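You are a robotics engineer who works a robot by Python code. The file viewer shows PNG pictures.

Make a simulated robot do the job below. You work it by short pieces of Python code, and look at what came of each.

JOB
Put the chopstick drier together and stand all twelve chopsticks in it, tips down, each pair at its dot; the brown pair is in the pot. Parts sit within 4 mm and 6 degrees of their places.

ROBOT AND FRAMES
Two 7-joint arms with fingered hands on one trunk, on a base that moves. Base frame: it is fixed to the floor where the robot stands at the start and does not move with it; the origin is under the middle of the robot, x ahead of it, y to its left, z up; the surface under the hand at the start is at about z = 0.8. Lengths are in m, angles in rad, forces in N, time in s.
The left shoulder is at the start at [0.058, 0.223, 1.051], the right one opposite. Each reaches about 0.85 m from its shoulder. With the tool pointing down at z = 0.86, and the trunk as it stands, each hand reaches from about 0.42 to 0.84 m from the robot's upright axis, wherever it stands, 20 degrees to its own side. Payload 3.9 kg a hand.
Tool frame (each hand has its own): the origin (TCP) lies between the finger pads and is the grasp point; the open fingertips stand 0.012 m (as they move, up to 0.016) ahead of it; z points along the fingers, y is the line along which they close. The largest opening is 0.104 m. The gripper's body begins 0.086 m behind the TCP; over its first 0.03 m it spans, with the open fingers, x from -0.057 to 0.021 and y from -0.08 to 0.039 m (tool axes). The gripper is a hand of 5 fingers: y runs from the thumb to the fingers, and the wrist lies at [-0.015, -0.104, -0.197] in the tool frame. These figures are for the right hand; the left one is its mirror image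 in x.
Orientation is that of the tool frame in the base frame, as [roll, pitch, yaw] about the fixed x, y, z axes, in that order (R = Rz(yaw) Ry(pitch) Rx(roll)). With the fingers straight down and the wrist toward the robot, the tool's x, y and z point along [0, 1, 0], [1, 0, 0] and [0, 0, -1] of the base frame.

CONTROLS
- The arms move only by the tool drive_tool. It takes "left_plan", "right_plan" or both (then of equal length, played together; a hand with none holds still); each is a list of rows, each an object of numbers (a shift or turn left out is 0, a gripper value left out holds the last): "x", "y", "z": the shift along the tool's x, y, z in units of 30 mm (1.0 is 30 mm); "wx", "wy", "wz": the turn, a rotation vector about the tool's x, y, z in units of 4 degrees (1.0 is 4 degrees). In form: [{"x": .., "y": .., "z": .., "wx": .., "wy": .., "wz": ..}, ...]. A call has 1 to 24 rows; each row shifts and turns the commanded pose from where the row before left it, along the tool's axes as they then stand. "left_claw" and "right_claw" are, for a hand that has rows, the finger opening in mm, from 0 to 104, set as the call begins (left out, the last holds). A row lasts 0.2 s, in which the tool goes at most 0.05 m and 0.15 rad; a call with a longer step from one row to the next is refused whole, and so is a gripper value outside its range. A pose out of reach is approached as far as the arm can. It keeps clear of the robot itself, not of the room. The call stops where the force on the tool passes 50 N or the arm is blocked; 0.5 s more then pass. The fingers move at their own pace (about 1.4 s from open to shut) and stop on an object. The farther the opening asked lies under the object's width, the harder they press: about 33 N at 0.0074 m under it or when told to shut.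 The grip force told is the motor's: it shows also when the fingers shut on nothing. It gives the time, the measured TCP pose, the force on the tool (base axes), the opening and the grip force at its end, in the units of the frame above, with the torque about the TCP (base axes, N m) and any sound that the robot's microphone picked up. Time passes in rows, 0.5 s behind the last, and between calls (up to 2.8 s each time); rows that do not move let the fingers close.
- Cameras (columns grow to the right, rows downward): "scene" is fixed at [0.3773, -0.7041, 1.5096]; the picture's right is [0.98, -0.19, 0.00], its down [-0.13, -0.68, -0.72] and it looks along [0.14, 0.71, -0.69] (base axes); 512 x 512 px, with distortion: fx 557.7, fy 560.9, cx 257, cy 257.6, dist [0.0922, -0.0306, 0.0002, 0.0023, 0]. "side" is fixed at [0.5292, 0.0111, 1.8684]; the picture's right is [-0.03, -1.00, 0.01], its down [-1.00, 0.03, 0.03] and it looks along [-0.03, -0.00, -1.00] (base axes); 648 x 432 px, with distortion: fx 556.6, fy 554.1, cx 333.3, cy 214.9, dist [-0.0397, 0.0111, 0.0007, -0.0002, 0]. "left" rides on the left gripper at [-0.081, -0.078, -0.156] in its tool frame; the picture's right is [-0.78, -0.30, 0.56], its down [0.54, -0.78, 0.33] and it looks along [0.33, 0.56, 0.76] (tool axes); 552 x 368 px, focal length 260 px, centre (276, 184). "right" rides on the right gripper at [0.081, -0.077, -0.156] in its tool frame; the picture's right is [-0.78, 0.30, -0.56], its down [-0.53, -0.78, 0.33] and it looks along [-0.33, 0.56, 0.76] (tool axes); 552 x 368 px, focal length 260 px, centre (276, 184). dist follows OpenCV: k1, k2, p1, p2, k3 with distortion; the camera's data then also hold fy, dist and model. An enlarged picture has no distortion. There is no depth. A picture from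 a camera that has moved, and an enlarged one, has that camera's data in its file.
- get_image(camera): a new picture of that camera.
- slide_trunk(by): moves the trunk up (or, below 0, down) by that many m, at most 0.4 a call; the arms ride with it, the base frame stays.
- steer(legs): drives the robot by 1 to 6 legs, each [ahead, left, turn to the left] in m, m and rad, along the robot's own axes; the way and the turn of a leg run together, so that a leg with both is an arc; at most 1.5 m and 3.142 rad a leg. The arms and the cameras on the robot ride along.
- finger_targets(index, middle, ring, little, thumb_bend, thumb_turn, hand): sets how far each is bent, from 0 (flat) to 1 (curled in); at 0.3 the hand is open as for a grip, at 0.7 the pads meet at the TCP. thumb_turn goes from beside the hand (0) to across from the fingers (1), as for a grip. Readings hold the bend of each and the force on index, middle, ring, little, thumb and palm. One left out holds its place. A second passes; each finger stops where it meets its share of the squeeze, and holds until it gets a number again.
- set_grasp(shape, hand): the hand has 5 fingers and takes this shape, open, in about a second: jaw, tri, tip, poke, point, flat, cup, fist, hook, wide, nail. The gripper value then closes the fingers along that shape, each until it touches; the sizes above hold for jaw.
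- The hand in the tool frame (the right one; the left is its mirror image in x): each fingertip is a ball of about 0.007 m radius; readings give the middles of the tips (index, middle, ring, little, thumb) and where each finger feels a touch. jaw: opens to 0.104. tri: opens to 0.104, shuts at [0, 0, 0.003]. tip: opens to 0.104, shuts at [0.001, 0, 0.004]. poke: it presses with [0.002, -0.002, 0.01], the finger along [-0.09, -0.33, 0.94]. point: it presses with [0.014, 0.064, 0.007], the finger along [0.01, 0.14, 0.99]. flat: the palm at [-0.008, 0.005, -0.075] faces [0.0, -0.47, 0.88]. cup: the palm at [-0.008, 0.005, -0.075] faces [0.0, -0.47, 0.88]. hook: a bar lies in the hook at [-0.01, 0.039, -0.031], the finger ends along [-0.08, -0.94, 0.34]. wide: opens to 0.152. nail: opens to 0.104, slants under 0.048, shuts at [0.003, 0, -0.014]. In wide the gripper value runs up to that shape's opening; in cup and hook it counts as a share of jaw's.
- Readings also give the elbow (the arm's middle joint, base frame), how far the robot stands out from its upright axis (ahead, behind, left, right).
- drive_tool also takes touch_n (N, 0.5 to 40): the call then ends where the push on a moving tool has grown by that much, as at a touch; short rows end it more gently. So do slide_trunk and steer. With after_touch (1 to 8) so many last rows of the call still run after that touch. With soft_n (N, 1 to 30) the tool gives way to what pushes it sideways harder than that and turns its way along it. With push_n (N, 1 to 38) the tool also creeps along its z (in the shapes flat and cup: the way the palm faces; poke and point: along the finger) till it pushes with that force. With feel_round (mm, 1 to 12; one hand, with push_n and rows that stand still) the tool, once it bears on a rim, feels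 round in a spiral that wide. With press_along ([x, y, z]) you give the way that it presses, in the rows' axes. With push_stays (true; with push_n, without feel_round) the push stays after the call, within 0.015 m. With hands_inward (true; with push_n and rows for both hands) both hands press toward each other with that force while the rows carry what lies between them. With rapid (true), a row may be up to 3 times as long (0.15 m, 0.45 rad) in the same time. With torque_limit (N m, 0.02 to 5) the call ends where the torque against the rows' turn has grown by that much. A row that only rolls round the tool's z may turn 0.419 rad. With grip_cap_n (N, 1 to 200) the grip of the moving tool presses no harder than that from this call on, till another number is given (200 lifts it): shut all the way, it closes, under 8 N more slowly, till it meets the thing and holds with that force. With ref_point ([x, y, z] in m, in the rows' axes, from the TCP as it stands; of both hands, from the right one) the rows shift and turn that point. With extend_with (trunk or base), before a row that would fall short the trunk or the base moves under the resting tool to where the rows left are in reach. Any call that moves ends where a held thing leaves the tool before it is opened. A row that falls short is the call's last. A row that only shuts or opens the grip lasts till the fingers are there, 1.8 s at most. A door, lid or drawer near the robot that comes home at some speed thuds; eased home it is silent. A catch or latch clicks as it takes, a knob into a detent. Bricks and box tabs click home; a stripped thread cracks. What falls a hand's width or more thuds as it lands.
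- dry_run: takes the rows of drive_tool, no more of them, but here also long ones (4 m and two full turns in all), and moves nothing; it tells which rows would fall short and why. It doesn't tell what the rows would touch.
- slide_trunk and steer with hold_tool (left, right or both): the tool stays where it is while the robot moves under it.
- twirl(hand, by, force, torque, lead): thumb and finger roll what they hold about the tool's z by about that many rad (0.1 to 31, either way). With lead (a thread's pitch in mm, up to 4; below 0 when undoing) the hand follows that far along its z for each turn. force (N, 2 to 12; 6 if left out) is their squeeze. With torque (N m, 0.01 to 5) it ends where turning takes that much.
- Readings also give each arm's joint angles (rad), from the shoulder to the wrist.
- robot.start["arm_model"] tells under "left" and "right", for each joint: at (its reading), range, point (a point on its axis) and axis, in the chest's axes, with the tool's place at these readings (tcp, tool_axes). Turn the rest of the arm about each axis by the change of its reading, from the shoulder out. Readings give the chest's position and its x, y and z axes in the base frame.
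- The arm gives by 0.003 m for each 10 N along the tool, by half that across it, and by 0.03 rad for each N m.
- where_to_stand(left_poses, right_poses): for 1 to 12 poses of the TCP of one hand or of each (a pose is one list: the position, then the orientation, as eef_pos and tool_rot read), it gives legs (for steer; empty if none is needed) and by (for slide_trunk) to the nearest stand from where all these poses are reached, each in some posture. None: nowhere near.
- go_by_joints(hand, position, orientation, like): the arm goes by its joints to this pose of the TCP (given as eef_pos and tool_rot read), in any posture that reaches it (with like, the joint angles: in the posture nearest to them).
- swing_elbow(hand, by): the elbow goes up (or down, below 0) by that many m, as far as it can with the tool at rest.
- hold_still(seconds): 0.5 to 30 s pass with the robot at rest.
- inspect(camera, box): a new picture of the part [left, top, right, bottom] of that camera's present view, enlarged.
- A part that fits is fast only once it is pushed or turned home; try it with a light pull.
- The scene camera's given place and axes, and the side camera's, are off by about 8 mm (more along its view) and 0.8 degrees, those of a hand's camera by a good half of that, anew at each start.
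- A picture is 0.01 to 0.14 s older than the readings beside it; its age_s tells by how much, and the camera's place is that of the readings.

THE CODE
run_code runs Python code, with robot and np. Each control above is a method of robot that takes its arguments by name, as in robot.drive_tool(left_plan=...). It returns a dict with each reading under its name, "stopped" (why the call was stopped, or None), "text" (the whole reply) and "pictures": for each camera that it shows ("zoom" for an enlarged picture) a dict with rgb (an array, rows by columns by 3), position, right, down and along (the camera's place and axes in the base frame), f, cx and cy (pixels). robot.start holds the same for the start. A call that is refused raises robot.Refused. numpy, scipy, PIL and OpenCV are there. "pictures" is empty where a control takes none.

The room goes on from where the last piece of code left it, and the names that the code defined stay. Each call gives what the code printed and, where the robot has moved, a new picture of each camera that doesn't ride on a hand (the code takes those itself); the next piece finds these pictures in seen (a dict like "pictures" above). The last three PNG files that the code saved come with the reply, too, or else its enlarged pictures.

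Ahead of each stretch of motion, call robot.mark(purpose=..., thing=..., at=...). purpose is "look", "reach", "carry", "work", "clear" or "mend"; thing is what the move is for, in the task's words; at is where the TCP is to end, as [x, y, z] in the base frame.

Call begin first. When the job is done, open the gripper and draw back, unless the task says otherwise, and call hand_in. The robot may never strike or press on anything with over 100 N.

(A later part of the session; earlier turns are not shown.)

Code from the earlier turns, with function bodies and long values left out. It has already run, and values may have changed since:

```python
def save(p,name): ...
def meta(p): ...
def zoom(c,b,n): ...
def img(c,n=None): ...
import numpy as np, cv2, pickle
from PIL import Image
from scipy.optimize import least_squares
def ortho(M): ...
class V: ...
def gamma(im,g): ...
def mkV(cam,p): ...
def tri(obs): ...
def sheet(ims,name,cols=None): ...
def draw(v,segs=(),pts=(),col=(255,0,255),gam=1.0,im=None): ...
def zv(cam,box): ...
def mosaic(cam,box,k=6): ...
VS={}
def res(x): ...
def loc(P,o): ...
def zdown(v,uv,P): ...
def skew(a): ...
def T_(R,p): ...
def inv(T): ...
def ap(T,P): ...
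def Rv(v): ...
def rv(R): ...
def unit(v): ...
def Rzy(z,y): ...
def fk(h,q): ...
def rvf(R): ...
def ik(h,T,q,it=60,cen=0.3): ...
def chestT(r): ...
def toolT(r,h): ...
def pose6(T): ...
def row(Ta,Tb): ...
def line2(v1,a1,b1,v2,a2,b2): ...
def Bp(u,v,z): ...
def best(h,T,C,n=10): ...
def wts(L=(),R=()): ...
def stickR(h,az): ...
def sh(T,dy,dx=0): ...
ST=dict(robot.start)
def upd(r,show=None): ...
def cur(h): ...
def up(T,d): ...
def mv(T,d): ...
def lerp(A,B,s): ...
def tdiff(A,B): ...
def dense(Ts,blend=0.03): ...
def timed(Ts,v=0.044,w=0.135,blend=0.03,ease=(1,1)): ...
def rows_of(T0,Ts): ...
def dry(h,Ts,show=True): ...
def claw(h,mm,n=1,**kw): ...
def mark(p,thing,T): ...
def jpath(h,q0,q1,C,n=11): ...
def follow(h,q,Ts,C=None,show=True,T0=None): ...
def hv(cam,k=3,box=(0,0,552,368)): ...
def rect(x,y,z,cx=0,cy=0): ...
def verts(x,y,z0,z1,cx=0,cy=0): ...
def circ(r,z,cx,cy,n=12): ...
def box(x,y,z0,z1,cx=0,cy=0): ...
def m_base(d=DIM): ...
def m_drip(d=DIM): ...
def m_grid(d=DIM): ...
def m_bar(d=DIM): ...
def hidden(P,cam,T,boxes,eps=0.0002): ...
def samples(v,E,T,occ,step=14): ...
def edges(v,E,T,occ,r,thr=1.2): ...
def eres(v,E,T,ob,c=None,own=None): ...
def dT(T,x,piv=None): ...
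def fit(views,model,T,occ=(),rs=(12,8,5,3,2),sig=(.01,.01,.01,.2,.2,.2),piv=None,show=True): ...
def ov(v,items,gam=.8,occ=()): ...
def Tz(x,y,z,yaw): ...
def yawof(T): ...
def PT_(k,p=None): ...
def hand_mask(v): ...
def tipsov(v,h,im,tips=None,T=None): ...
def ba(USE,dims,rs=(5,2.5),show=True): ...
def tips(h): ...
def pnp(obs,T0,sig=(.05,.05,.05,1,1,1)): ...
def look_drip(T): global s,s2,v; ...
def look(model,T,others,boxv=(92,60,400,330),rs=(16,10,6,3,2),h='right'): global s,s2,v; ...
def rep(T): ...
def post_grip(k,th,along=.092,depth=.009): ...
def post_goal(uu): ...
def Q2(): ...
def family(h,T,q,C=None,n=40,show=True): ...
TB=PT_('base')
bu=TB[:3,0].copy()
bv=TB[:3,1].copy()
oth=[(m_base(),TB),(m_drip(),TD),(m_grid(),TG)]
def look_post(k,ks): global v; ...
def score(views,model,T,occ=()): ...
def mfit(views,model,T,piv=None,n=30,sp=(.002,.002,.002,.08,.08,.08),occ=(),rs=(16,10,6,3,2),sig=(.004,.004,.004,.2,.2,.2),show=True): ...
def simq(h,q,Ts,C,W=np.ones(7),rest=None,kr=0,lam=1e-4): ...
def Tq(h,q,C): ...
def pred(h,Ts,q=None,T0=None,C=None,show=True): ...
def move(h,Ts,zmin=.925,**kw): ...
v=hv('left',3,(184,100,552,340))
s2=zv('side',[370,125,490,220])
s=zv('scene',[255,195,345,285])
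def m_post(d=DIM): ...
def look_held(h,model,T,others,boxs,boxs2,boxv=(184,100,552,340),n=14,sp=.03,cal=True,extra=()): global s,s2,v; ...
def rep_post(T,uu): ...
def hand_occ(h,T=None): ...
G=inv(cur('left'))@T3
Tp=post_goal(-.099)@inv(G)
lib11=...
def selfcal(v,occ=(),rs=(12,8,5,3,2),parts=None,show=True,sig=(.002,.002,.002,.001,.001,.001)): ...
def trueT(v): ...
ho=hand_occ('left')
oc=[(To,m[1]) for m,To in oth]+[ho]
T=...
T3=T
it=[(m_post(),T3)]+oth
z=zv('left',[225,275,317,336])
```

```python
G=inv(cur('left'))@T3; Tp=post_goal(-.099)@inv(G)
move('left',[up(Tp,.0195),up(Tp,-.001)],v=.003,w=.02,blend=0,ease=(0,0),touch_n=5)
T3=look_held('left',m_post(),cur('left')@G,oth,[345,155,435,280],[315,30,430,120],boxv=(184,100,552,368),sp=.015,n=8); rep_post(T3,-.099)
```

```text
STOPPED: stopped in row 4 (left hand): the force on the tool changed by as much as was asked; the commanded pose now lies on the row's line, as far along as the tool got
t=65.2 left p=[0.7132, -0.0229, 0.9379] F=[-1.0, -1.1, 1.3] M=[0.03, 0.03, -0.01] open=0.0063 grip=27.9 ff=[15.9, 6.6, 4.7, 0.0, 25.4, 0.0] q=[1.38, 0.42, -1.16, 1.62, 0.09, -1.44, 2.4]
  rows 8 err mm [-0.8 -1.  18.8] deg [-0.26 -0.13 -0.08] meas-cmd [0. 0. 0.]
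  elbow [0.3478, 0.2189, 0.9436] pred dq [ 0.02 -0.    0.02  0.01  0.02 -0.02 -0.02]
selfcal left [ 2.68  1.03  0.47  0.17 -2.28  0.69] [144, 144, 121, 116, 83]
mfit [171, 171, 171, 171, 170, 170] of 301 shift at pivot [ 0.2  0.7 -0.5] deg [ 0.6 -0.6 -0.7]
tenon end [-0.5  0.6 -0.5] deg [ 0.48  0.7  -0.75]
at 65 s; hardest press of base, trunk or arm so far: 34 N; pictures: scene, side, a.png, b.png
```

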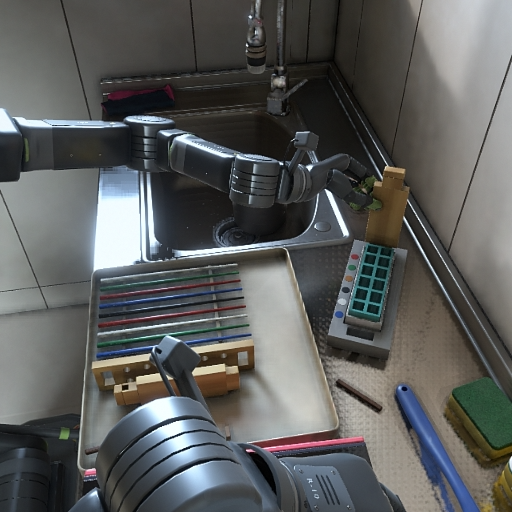

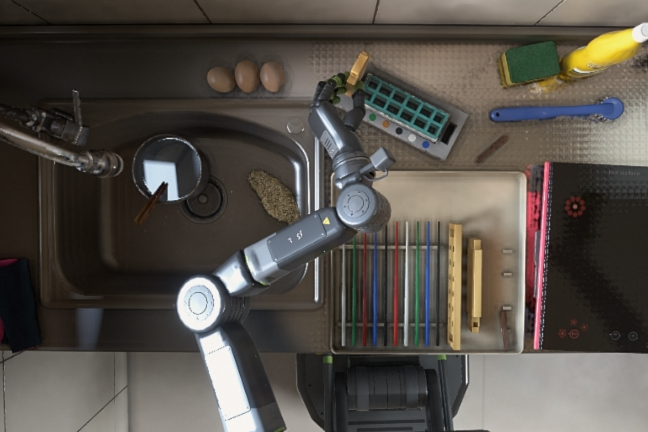

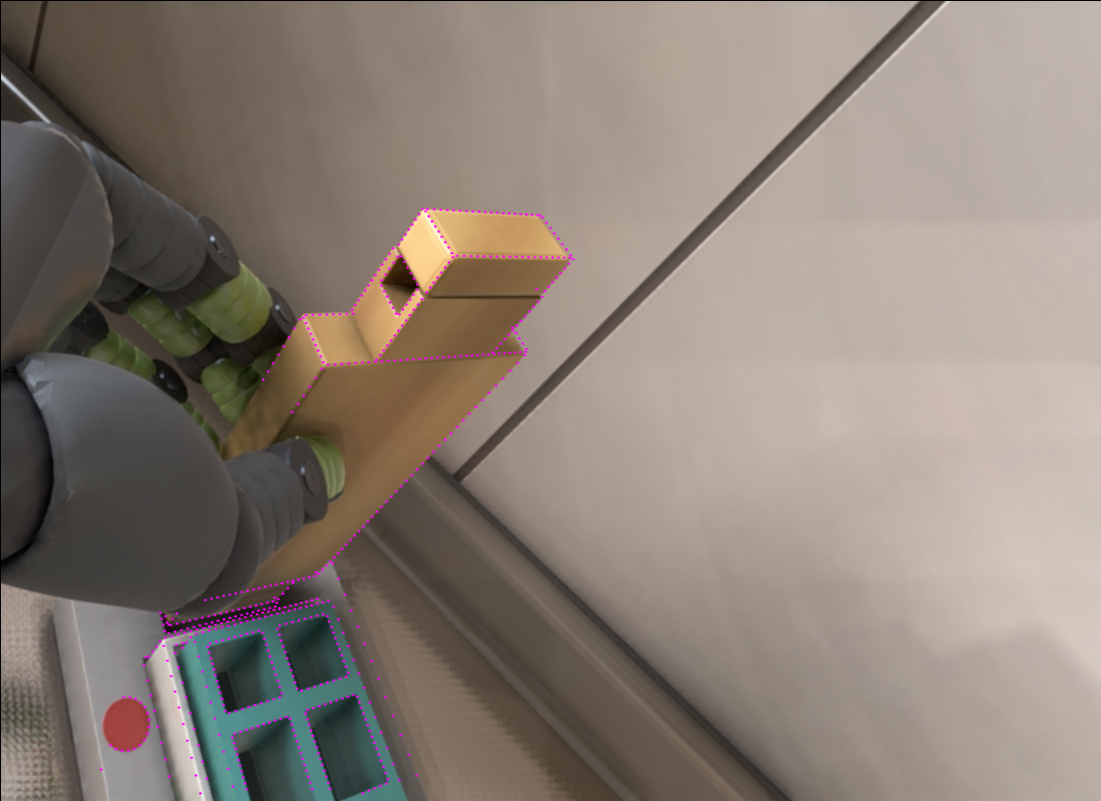

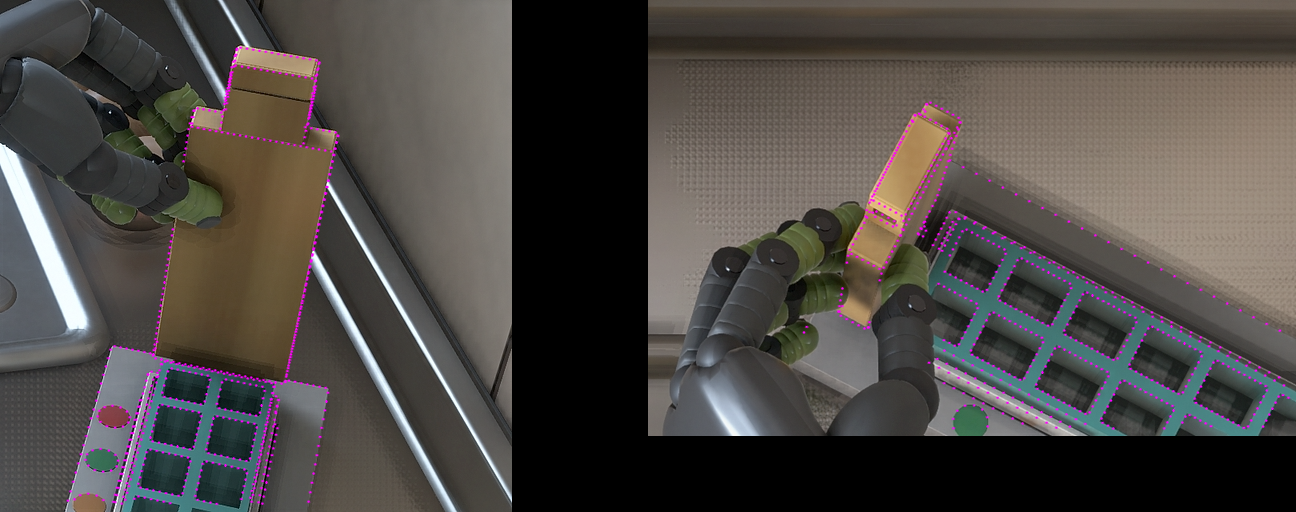

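```python
z=zv('left',[225,275,317,336]); z.own=v.own; it=[(m_post(),T3)]+oth
z2=zv('scene',[345,215,430,300]); z2=z2.around(Bp(-.099,0,.84),.075,900,500)
z3=z.crop((200,180),1104,500,3.2)
sheet([gamma(z3.rgb,.6),gamma(z2.rgb,.7)],'a',1)
sheet([ov(z3,it,.6),ov(z2,it,.7)],'b',1)
```

```text
at 65 s; hardest press of base, trunk or arm so far: 34 N; pictures: a.png, b.png
```

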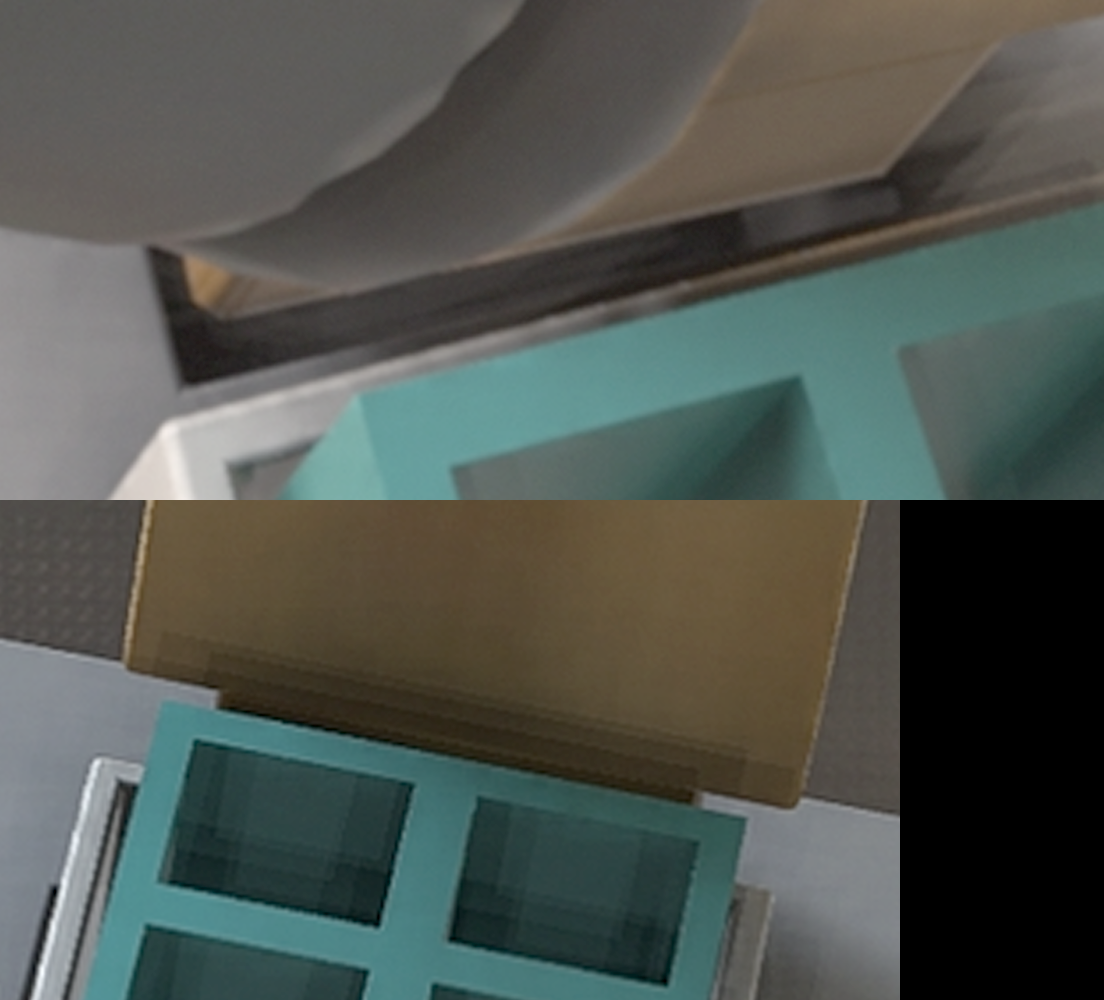

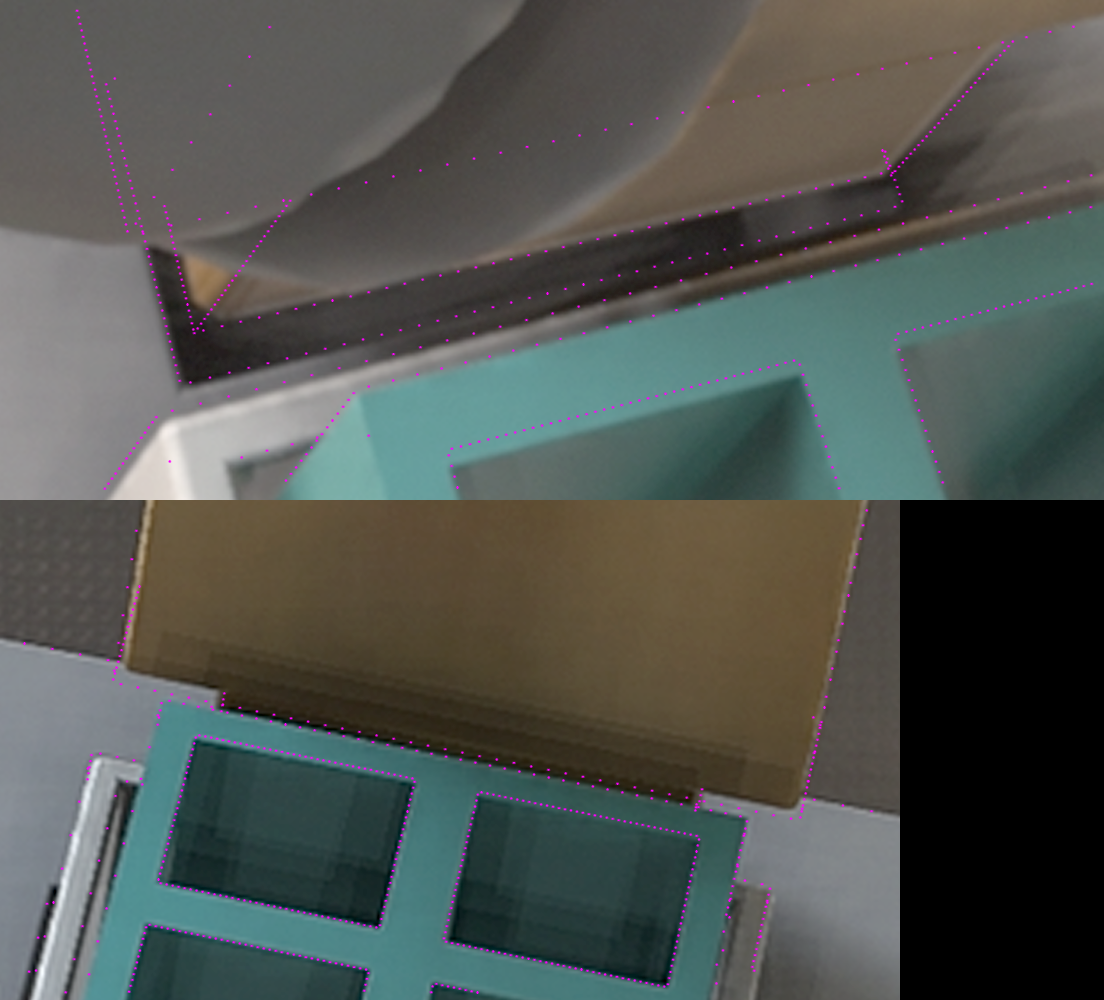

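```python
Ta=dT(cur('left'),np.r_[.0013*bu-.0007*bv,0,0,.008],T3[:3,3])
move('left',up(Ta,.003),v=.002,ease=(0,0))
T3=look_held('left',m_post(),cur('left')@inv(v.T)@T3,oth,[345,155,435,280],[315,30,430,120],boxv=(184,100,552,368),sp=.01,n=8); rep_post(T3,-.099)
z=zv('left',[225,275,317,336]); z.own=v.own; it=[(m_post(),T3)]+oth; z3=z.crop((200,180),1104,500,3.2)
sheet([gamma(z3.rgb,.6),ov(z3,it,.6)],'a',1)
```

```text
t=66.0 left p=[0.7119, -0.0227, 0.9412] F=[-0.6, -0.2, -1.4] M=[0.01, 0.01, 0.02] open=0.0063 grip=27.7 ff=[15.8, 6.4, 5.0, 0.1, 25.2, 0.0] q=[1.39, 0.42, -1.15, 1.62, 0.1, -1.45, 2.39]
  rows 2 err mm [0.  1.2 0.3] deg [ 0.37  0.65 -0.43] meas-cmd [0.  1.2 0.3]
  elbow [0.3486, 0.2177, 0.9461] pred dq [ 0.    0.    0.01  0.    0.01  0.   -0.01]
selfcal left [ 0.56  0.37  0.31  0.07 -0.39  0.4 ] [152, 152, 152, 152, 152]
mfit [181, 181, 181, 180, 180, 180] of 317 shift at pivot [-0.  -0.5 -1.1] deg [-0.3  0.2 -0.4]
tenon end [ 1.2 -1.9  1.4] deg [-0.27  0.32 -1.13]
at 66 s; hardest press of base, trunk or arm so far: 34 N; pictures: scene, side, b.png, a.png
```

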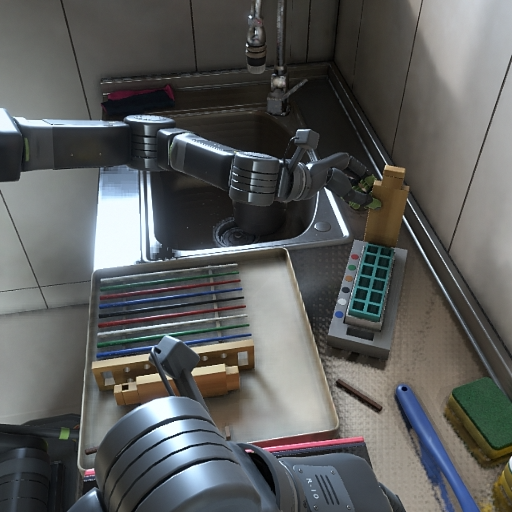

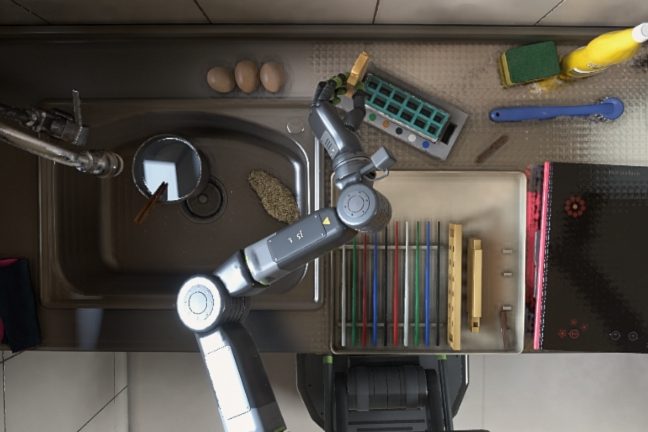

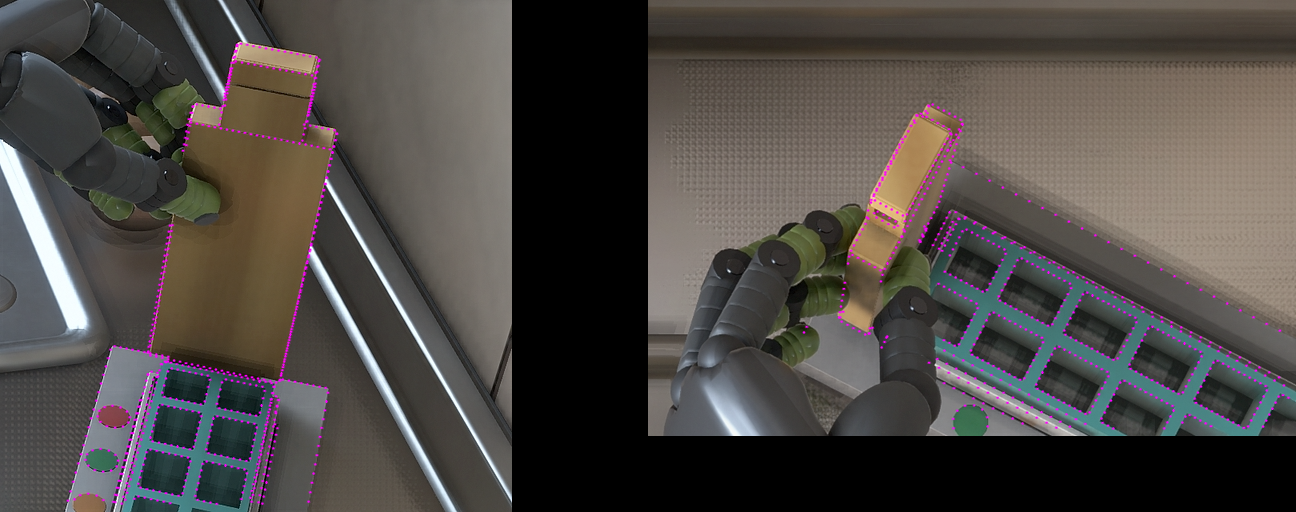

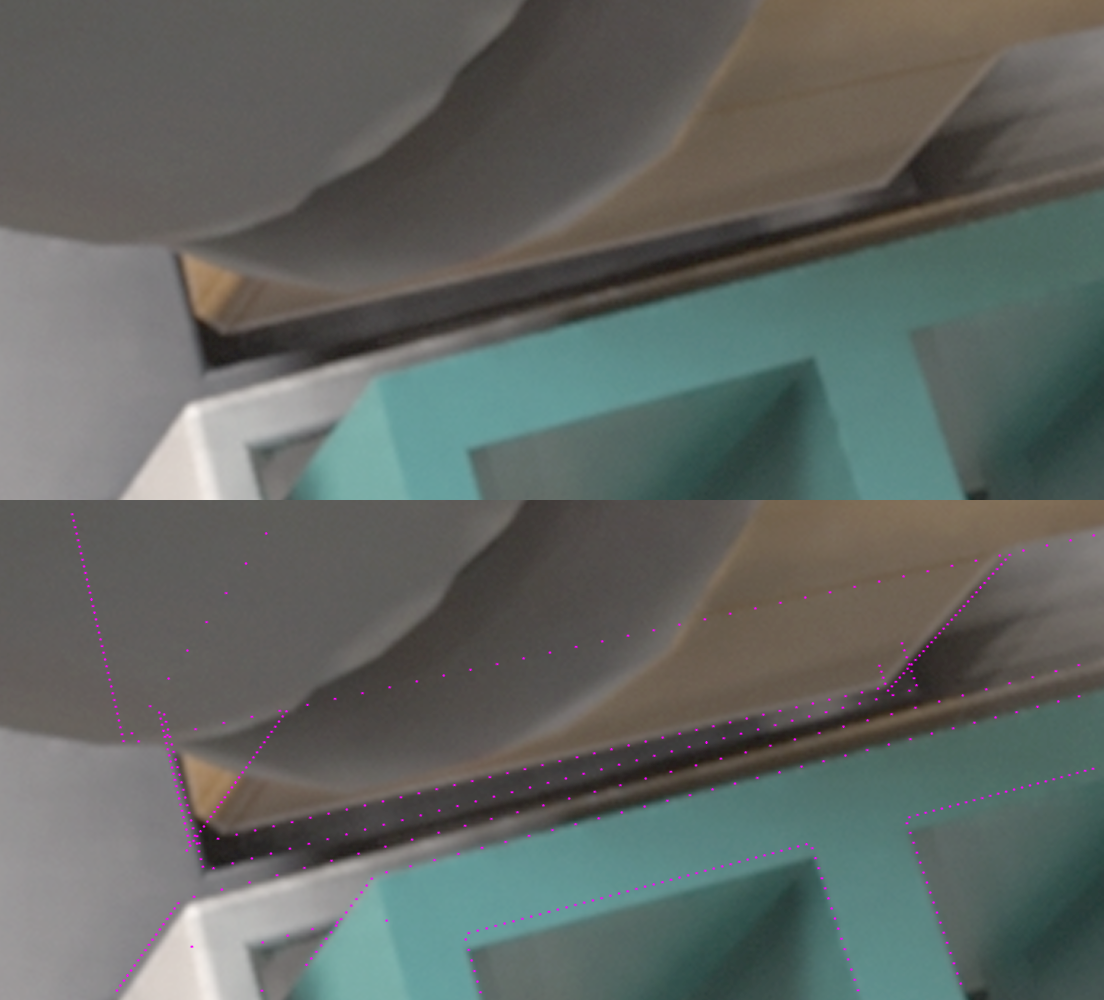

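```python
def post_at(uu,e,al,be=0,ga=0):
    Tg_=post_goal(uu); R=Rv(np.radians([al,be,ga])); return Tg_@T_(R,np.array(e)/1000-R@[0,0,-.018])
G=inv(cur('left'))@T3; Gi=inv(G); du=.4
seq=[((du,-2,1.9),-4),((du,-2,-.5),-4),((du,1.,-.6),-4),((du,1.,-2),-1.5),((du,.3,-6),0),((du,0,-19),0)]
mark('work','post',post_at(-.099,(0,0,-18),0)@Gi)
move('left',[post_at(-.099,e,a)@Gi for e,a in seq],v=.004,w=.025,blend=0,ease=(0,0),touch_n=6,ref='meas')
T3=look_held('left',m_post(),cur('left')@G,oth,[345,155,435,280],[315,30,430,120],boxv=(184,100,552,368),sp=.015,n=8); rep_post(T3,-.099)
```

```text
t=68.5 left p=[0.7146, -0.0227, 0.9205] F=[0.3, 0.3, 0.1] M=[0.03, 0.05, 0.02] open=0.0063 grip=27.9 ff=[15.8, 6.3, 5.7, 0.0, 25.3, 0.0] q=[1.35, 0.4, -1.15, 1.6, 0.05, -1.45, 2.43]
  rows 11 err mm [ 1.  -0.3 -0.2] deg [-0.31 -0.11  0.6 ] meas-cmd [0.8 1.  0.1]
  elbow [0.3489, 0.213, 0.932] pred dq [-0.01 -0.01  0.02 -0.01 -0.01 -0.01 -0.  ]
selfcal left [ 2.13  0.53  0.28  0.35 -2.24  0.31] [160, 160, 160, 129, 88]
mfit [169, 169, 169, 169, 169, 169] of 291 shift at pivot [-0.7 -0.3  1.7] deg [-0.   0.5 -0.2]
tenon end [  1.5   0.2 -17.5] deg [-0.15 -0.46  0.41]
at 69 s; hardest press of base, trunk or arm so far: 34 N; pictures: scene, side, a.png, b.png
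```

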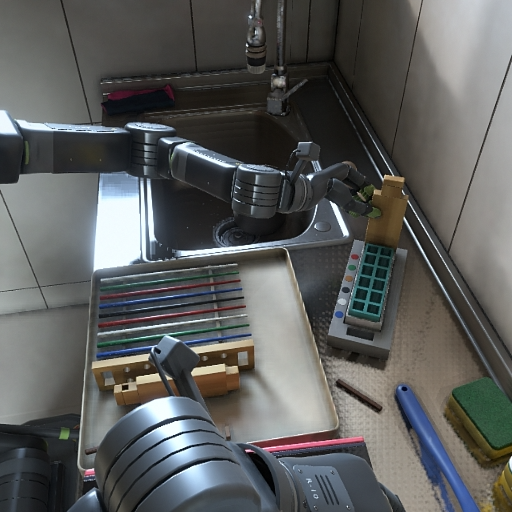

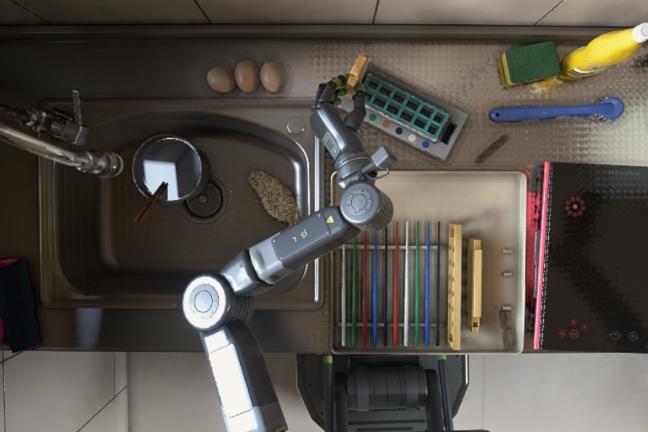

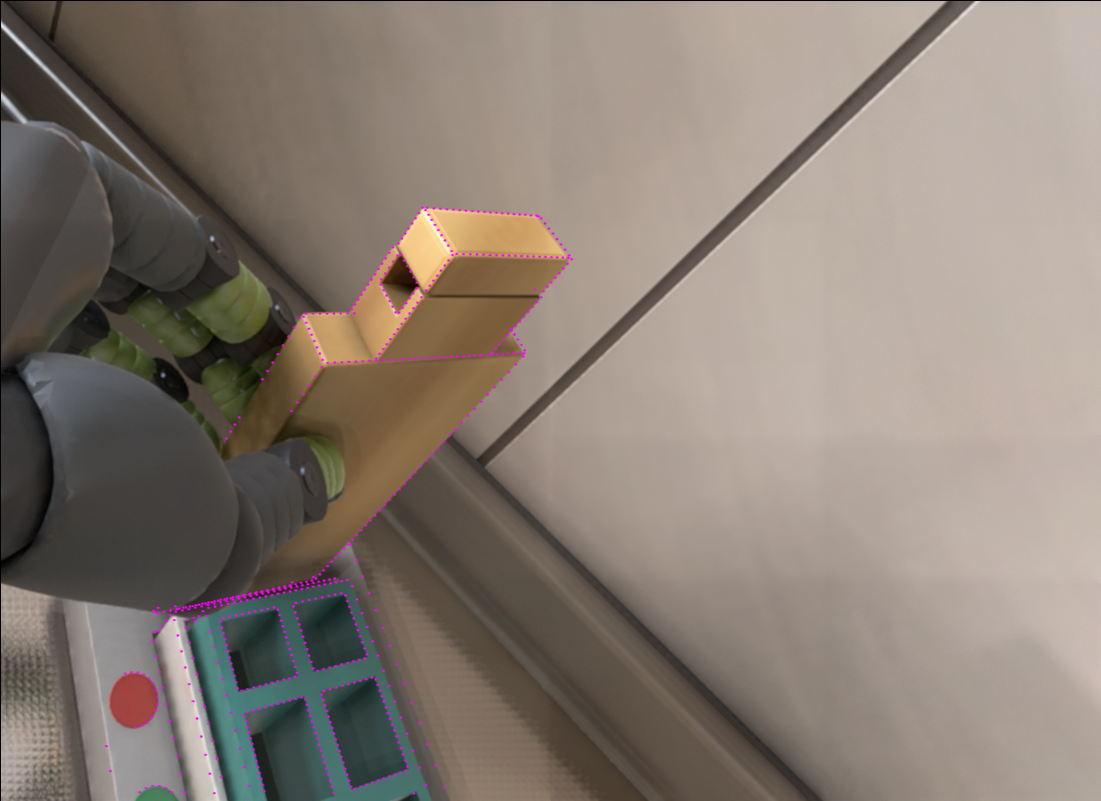

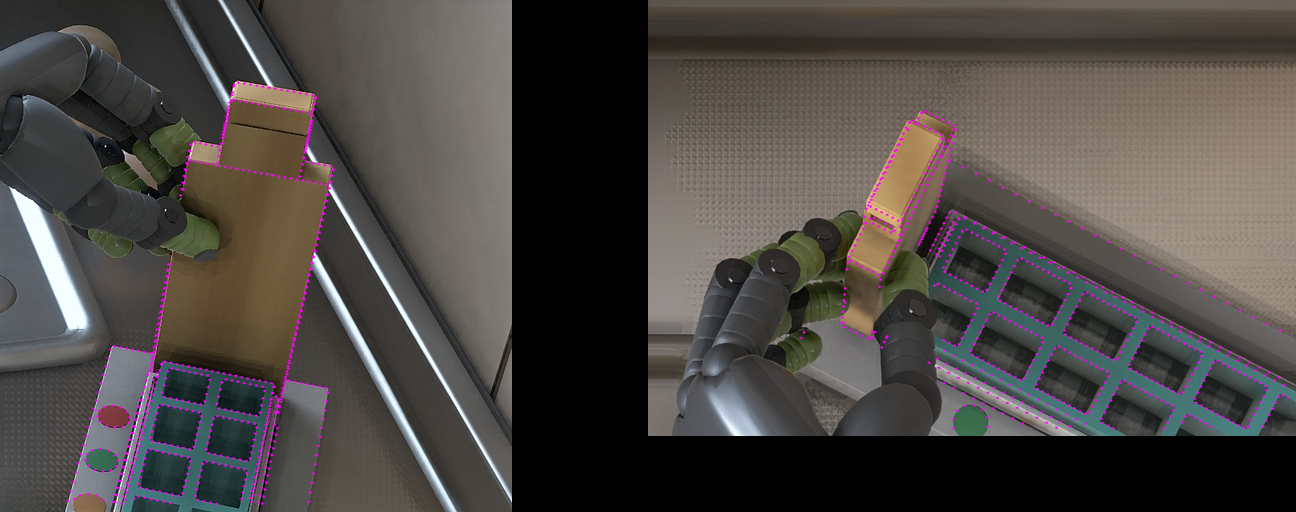

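```python
move('left',up(cur('left'),-.004),v=.002,ease=(0,0),touch_n=5)
Tg=post_grip('post1',24,depth=.0115); Tg=mv(Tg,.001*Tg[:3,1]); G=inv(Tg)@PT_('post1'); Tp=post_goal(.099)@inv(G)
Tr=mv(cur('left'),-.045*bv+[0,0,.03])
Tl=up(Tg,.12)
pred('left',[Tr,mv(Tr,[-.05,0,.05]),up(Tg,.10),Tg,Tl,up(Tp,.09),up(Tp,.03),Tp])
```

```text
STOPPED: stopped in row 3 (left hand): the force on the tool changed by as much as was asked; the commanded pose now lies on the row's line, as far along as the tool got
t=69.9 left p=[0.7147, -0.0223, 0.9206] F=[-0.4, -0.4, 1.0] M=[-0.01, 0.02, 0.01] open=0.0064 grip=28.2 ff=[16.5, 6.1, 4.8, 0.0, 25.8, 0.0] q=[1.36, 0.4, -1.17, 1.6, 0.05, -1.44, 2.44]
  rows 3 err mm [0.1 0.4 4.1] deg [-0.1  -0.14 -0.11] meas-cmd [0. 0. 0.]
  elbow [0.347, 0.2155, 0.9347] pred dq [ 0.02  0.   -0.01 -0.    0.01 -0.    0.01]
    [ 0.675 -0.001  0.951] q [ 1.36  0.51 -1.13  1.8   0.11 -1.56  2.42] elbow [0.336 0.245 0.946] min z 0.938 margin 0.44 err 0.0
    [ 0.625 -0.001  1.001] q [ 1.42  0.53 -1.08  1.99  0.19 -1.76  2.38] elbow [0.338 0.254 0.965] min z 0.946 margin 0.25 err 0.0
    [ 0.326 -0.247  0.952] q [ 2.14  0.19 -1.54  2.17  1.29 -1.    0.46] elbow [0.359 0.144 1.173] min z 0.965 margin 0.12 err 0.0
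    [ 0.326 -0.247  0.852] q [ 1.94  0.14 -1.74  2.22  0.91 -0.98  0.62] elbow [0.38  0.13  1.107] min z 1.107 margin 0.29 err 0.0
    [ 0.326 -0.247  0.972] q [ 2.17  0.2  -1.5   2.15  1.36 -1.01  0.43] elbow [0.353 0.147 1.184] min z 1.107 margin 0.29 err 0.0
    [ 0.619 -0.195  1.011] q [ 1.43 -0.02 -1.13  1.65 -0.07 -1.84  2.49] elbow [0.372 0.078 0.953] min z 0.953 margin 0.17 err 0.0
    [ 0.619 -0.195  0.951] q [ 1.32  0.01 -1.21  1.65 -0.14 -1.78  2.57] elbow [0.361 0.087 0.92 ] min z 0.92 margin 0.17 err 0.0
    [ 0.619 -0.195  0.921] q [ 1.28  0.02 -1.24  1.64 -0.18 -1.75  2.61] elbow [0.354 0.091 0.905] min z 0.905 margin 0.23 err 0.0
at 70 s; hardest press of base, trunk or arm so far: 34 N; pictures: scene, side
```

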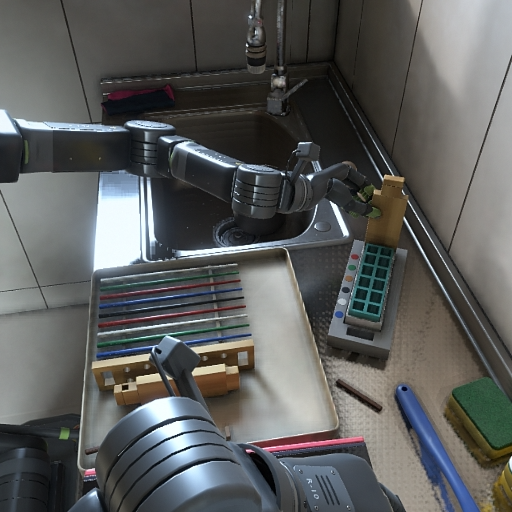

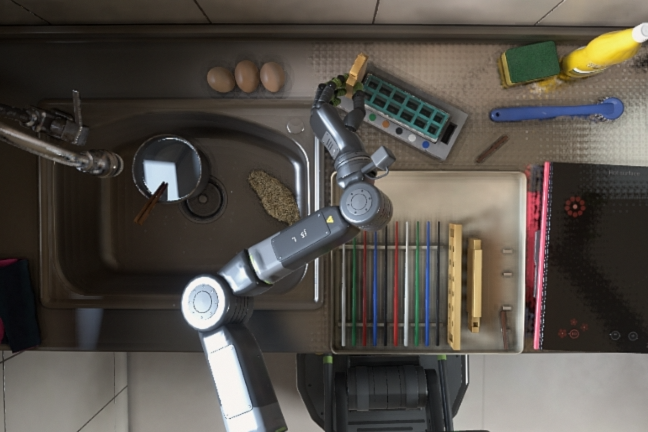

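```python
mark('clear','post',Tr)
claw('left',28)
move('left',[Tr,mv(Tr,[-.05,0,.05])],blend=.02)
r=upd(robot.set_grasp(shape='tri',hand='left'),'left'); tips('left')
mark('reach','post',Tg)
move('left',[up(Tg,.11),up(Tg,.023)],claw=18,blend=.05)
Tt=look_post('post1',['bar','post1']); tips('left'); VS['L5']=v; print((Tt[:3,3]-up(Tg,.023)[:3,3])*1000)
s=zv('scene',[345,155,435,280]); s2=zv('side',[315,30,430,120])
TPL=mfit([s,s2],m_post(),post_goal(-.099),n=6,sp=(.001,.001,.001,.01,.01,.01),occ=[(To,m[1]) for m,To in oth]); rep_post(TPL,-.099)
sheet([ov(s,oth+[(m_post(),TPL)]),ov(s2,oth+[(m_post(),TPL)])],'b')
```

```text
t=71.3 left p=[0.7149, -0.0228, 0.9204] F=[0.6, -0.3, 0.5] M=[0.02, -0.03, -0.01] open=0.0274 grip=0.0 ff=[0.1, 0.0, 0.0, 0.1, 0.0, 0.1] q=[1.35, 0.4, -1.17, 1.6, 0.05, -1.44, 2.44]
t=72.9 left p=[0.6236, -0.0018, 1.0002] F=[0.2, 0.7, 0.4] M=[-0.03, 0.0, 0.03] open=0.0275 grip=0.1 ff=[0.1, 0.1, 0.0, 0.0, 0.1, 0.1] q=[1.41, 0.52, -1.06, 2.0, 0.18, -1.77, 2.37]
  rows 6 err mm [-1.6 -1.  -0.4] deg [0. 0. 0.] meas-cmd [-1.6 -1.  -0.4]
  elbow [0.3394, 0.2527, 0.9593] pred dq [-0.01 -0.01  0.01  0.   -0.01 -0.   -0.01]
t=73.8 left p=[0.6239, -0.0016, 1.0002] F=[1.0, 0.9, 0.4] M=[0.01, 0.04, -0.01] open=0.0975 grip=0.1 ff=[0.0, 0.0, 0.0, 0.0, 0.0, 0.0] q=[1.41, 0.52, -1.06, 2.0, 0.18, -1.77, 2.37]
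tips [[-8.4, 56.6, 3.9], [9.4, 57.9, 3.7], [24.7, -6.7, -51.7], [36.3, -9.2, -56.3], [-0.5, -58.0, 1.4]] {'left_touch': [[-0.0048, 0.0074, 0.0047], [0.0115, 0.0059, 0.0037], [0.0257, 0.005, 0.0056], None, [0.0013, -0.0075, 0.0033]]}
t=80.8 left p=[0.3244, -0.2473, 0.8759] F=[-0.2, 0.0, 0.4] M=[-0.02, 0.01, 0.0] open=0.0176 grip=0.1 ff=[0.0, 0.0, 0.0, 0.1, 0.1, 0.1] q=[1.97, 0.16, -1.68, 2.23, 0.99, -1.01, 0.59]
  rows 25 err mm [-1.2 -0.2  1.4] deg [ 0.08 -0.01  0.17] meas-cmd [-1.2 -0.2  1.4]
  elbow [0.3781, 0.1343, 1.1171] pred dq [ 0.01  0.01 -0.    0.    0.   -0.   -0.  ]
selfcal left [-1.8   0.79  1.16 -0.09 -0.62  0.14] [325, 325, 325, 325, 325]
tips in post frame [[-17.3, -36.4, 100.7], [-17.7, -45.1, 85.4], [4.9, -104.6, 94.5], [6.2, -116.3, 86.4], [15.6, -41.1, 93.1]]
tips [[-8.8, 15.8, 4.5], [8.7, 16.3, 2.7], [24.7, -6.6, -55.2], [36.9, -7.9, -62.6], [0.1, -17.1, 3.4]] {'left_touch': [[-0.0048, 0.0074, 0.0047], [0.0115, 0.0059, 0.0037], [0.0257, 0.005, 0.0056], None, [0.0013, -0.0075, 0.0033]]}
[-1.3458 -0.439   1.3709]
mfit [122, 122, 122, 121, 121, 119] of 190 shift at pivot [-0.3 -1.2  0.2] deg [-0.2  0.2  0.2]
tenon end [  1.3   0.3 -17.8] deg [-0.09 -0.32  0.2 ]
at 81 s; hardest press of base, trunk or arm so far: 34 N; pictures: scene, side, a.png, b.png
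```

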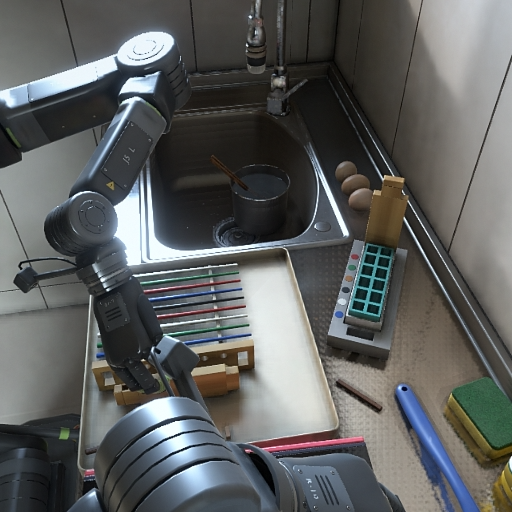

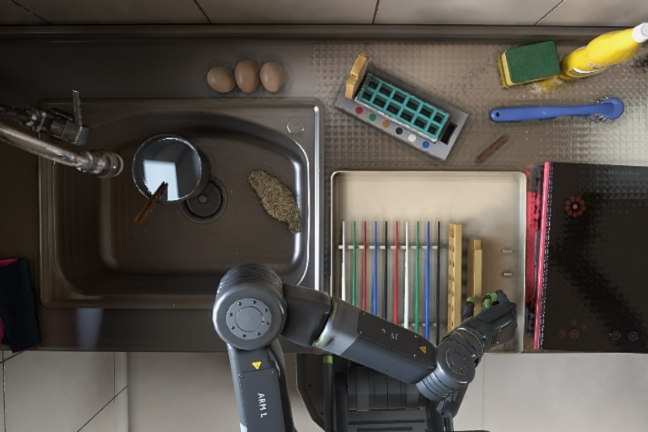

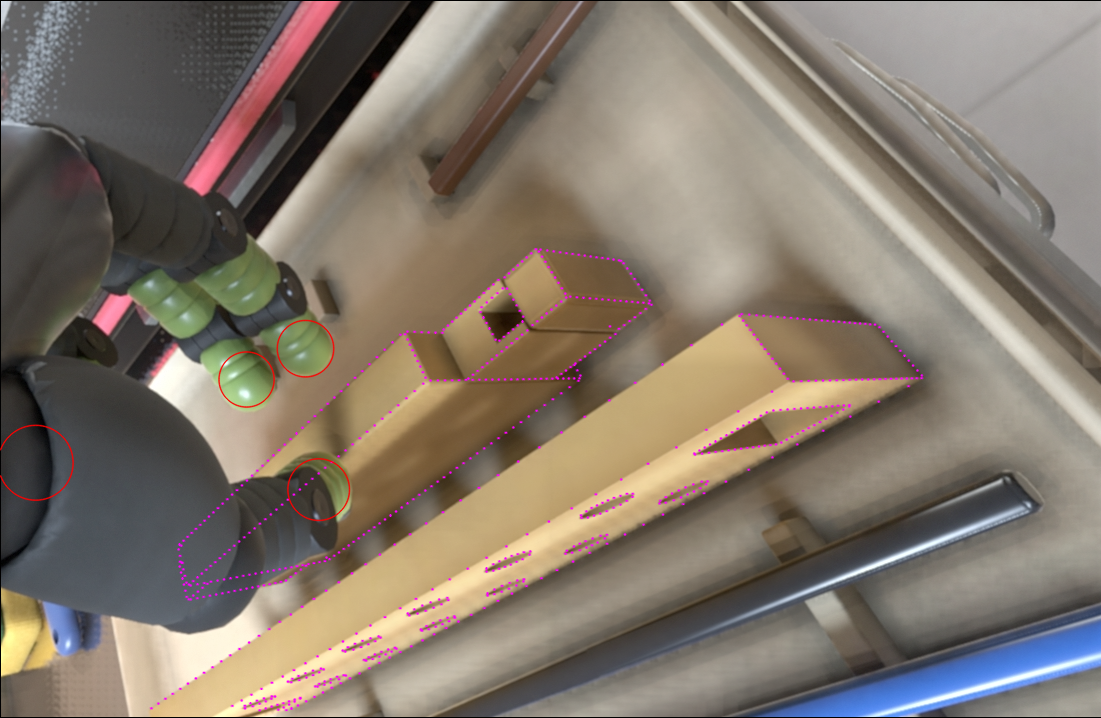

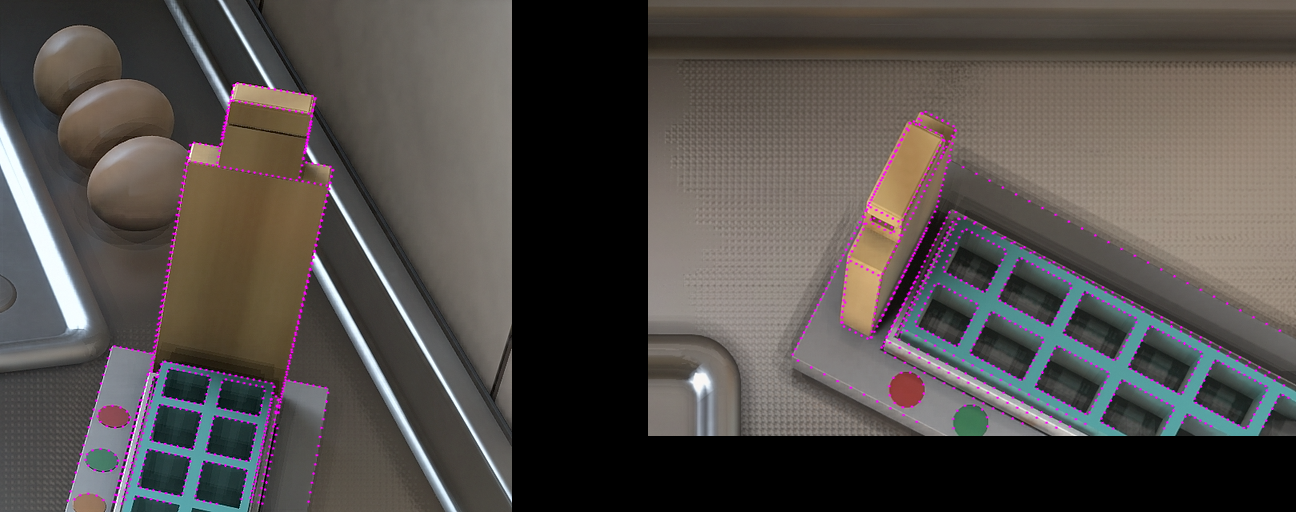

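```python
move('left',up(cur('left'),-.0243),v=.008,touch_n=4)
claw('left',0,grip_cap_n=28); tips('left')
v=hv('left',3,(184,100,552,340)); parts=[(m_bar(),PT_('bar'))]; ho=hand_occ('left')
selfcal(v,parts=parts,occ=[(PT_('post1'),m_post()[1]),ho]); s2=zv('side',[440,215,548,345])
T1=mfit([v,s2],m_post(),PT_('post1'),piv=cur('left')[:3,3],occ=[(PT_('bar'),m_bar()[1]),ho],n=14,sp=(.001,.001,.001,.04,.04,.04)); G=inv(cur('left'))@T1
print(ap(inv(G),ST['left_fingertips'])*1000)
Image.fromarray(ov(v,parts+[(m_post(),T1)])).save('a.png')
Tp=post_goal(.099)@inv(G); Tl=up(cur('left'),.11); Th=up(Tp,.085)
ql,_=pred('left',[Tl]); fam=family('left',Th,[1.43,-.02,-1.13,1.65,-.07,-1.84,2.49])
qh=min(fam,key=lambda o:abs(o[2][2]-1.0))[1]; pred('left',[up(Tp,.03),Tp],q=qh,T0=Th)
def held_path(h,q0,q1,pts,n=11):
    C=chestT(ST)
    for s_ in np.linspace(0,1,n):
        q=np.array(q0)*(1-s_)+np.array(q1)*s_; p,R,P,W=fk(h,q); T=C@T_(R,p)
        print(round(s_,1),'tcp',T[:3,3].round(3),'pts',ap(T,pts).round(3).tolist(),'elb',ap(C,P[3]).round(2))
held_path('left',ql,qh,ap(G,[[0,.02,-.018],[0,0,.157]]))
```

```text
t=82.4 left p=[0.3262, -0.2473, 0.8503] F=[1.0, 0.3, 0.4] M=[0.03, -0.01, -0.02] open=0.0176 grip=0.1 ff=[0.0, 0.1, 0.0, 0.0, 0.3, 0.0] q=[1.91, 0.15, -1.73, 2.23, 0.9, -1.01, 0.61]
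  rows 6 err mm [ 1.8  0.  -1.3] deg [-0.05  0.12  0.09] meas-cmd [ 0.6 -0.2  0.1]
  elbow [0.3824, 0.1327, 1.0987] pred dq [-0.01  0.    0.   -0.   -0.   -0.   -0.01]
t=83.8 left p=[0.3262, -0.2473, 0.8501] F=[-0.7, 0.3, -0.5] M=[0.01, 0.03, 0.03] open=0.0093 grip=27.9 ff=[16.1, 10.1, 0.0, 0.1, 26.4, 0.0] q=[1.91, 0.15, -1.73, 2.23, 0.9, -1.01, 0.61]
tips [[-3.9, 12.8, 5.2], [13.9, 9.1, 2.0], [25.8, -7.8, -61.7], [36.3, -7.8, -66.6], [-1.0, -10.6, 3.0]] {'left_touch': [[-0.0048, 0.0082, 0.004], [0.0126, 0.0036, 0.0023], None, None, [-0.0006, -0.0062, 0.0032]]}
selfcal left [-1.49  0.92  1.93  0.76  0.01 -0.7 ] [224, 224, 224, 224, 87]
mfit [75, 74, 69, 66, 58, 57] of 155 shift at pivot [-1.5  0.2  2.3] deg [0.4 3.  8.5]
[[-14.0623  -9.731   93.9439]
 [-12.4408 -20.6354  79.1373]
 [  7.0142 -82.7871  94.7441]
 [  6.0108 -91.9098  87.6709]
 [  8.8764 -12.9589  89.024 ]]
    [ 0.326 -0.247  0.96 ] q [ 2.13  0.19 -1.51  2.17  1.31 -1.03  0.45] elbow [0.359 0.145 1.172] min z 1.099 margin 0.29 err 0.0
    [ 0.99 -0.36 -0.68  1.6  -0.75 -1.58  1.86] elbow [ 0.29 -0.03  0.85] m 0.04
    [ 1.1  -0.25 -0.81  1.6  -0.6  -1.69  1.99] elbow [0.32 0.01 0.87] m 0.15
    [ 1.22 -0.16 -0.94  1.6  -0.43 -1.76  2.13] elbow [0.34 0.03 0.9 ] m 0.24
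    [ 1.34 -0.08 -1.07  1.6  -0.27 -1.81  2.27] elbow [0.36 0.06 0.93] m 0.19
    [ 1.46 -0.03 -1.21  1.6  -0.09 -1.84  2.42] elbow [0.37 0.07 0.96] m 0.17
    [ 1.59  0.01 -1.35  1.6   0.08 -1.84  2.58] elbow [0.38 0.09 1.  ] m 0.16
    [ 1.72  0.03 -1.49  1.6   0.25 -1.82  2.72] elbow [0.39 0.09 1.04] m 0.19
    [ 1.86  0.03 -1.64  1.6   0.41 -1.77  2.87] elbow [0.38 0.09 1.08] m 0.14
    [ 2.    0.01 -1.79  1.6   0.57 -1.7   3.  ] elbow [0.38 0.09 1.12] m 0.0
    [ 2.    0.01 -1.79  1.6   0.57 -1.7   3.  ] elbow [0.38 0.09 1.12] m 0.0
    [ 0.623 -0.196  0.949] q [ 1.5   0.02 -1.43  1.59  0.01 -1.81  2.65] elbow [0.378 0.09  0.972] min z 0.972 margin 0.16 err 0.0
    [ 0.623 -0.196  0.919] q [ 1.46  0.03 -1.47  1.58 -0.03 -1.78  2.69] elbow [0.374 0.091 0.956] min z 0.956 margin 0.2 err 0.0
0.0 tcp [ 0.324 -0.247  0.962] pts [[0.43, -0.232, 0.92], [0.257, -0.253, 0.949]] elb [0.36 0.14 1.17]
0.1 tcp [ 0.354 -0.257  0.966] pts [[0.453, -0.224, 0.918], [0.29, -0.279, 0.958]] elb [0.37 0.14 1.16]
0.2 tcp [ 0.386 -0.266  0.971] pts [[0.473, -0.218, 0.914], [0.329, -0.303, 0.969]] elb [0.37 0.13 1.14]
0.3 tcp [ 0.419 -0.273  0.977] pts [[0.491, -0.215, 0.909], [0.371, -0.321, 0.982]] elb [0.38 0.13 1.12]
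0.4 tcp [ 0.452 -0.276  0.982] pts [[0.509, -0.215, 0.903], [0.417, -0.332, 0.997]] elb [0.38 0.12 1.11]
0.5 tcp [ 0.486 -0.276  0.988] pts [[0.527, -0.218, 0.898], [0.464, -0.335, 1.013]] elb [0.38 0.12 1.09]
0.6 tcp [ 0.519 -0.27   0.993] pts [[0.547, -0.222, 0.893], [0.51, -0.327, 1.029]] elb [0.39 0.11 1.07]
0.7 tcp [ 0.551 -0.26   0.997] pts [[0.57, -0.226, 0.889], [0.553, -0.31, 1.043]] elb [0.39 0.1  1.05]
0.8 tcp [ 0.58  -0.244  1.001] pts [[0.596, -0.228, 0.888], [0.59, -0.282, 1.056]] elb [0.39 0.1  1.04]
0.9 tcp [ 0.604 -0.222  1.003] pts [[0.625, -0.225, 0.89], [0.619, -0.246, 1.065]] elb [0.39 0.09 1.02]
1.0 tcp [ 0.623 -0.196  1.004] pts [[0.654, -0.215, 0.895], [0.636, -0.205, 1.07]] elb [0.38 0.09 1.  ]
at 84 s; hardest press of base, trunk or arm so far: 34 N; pictures: scene, side, a.png
```

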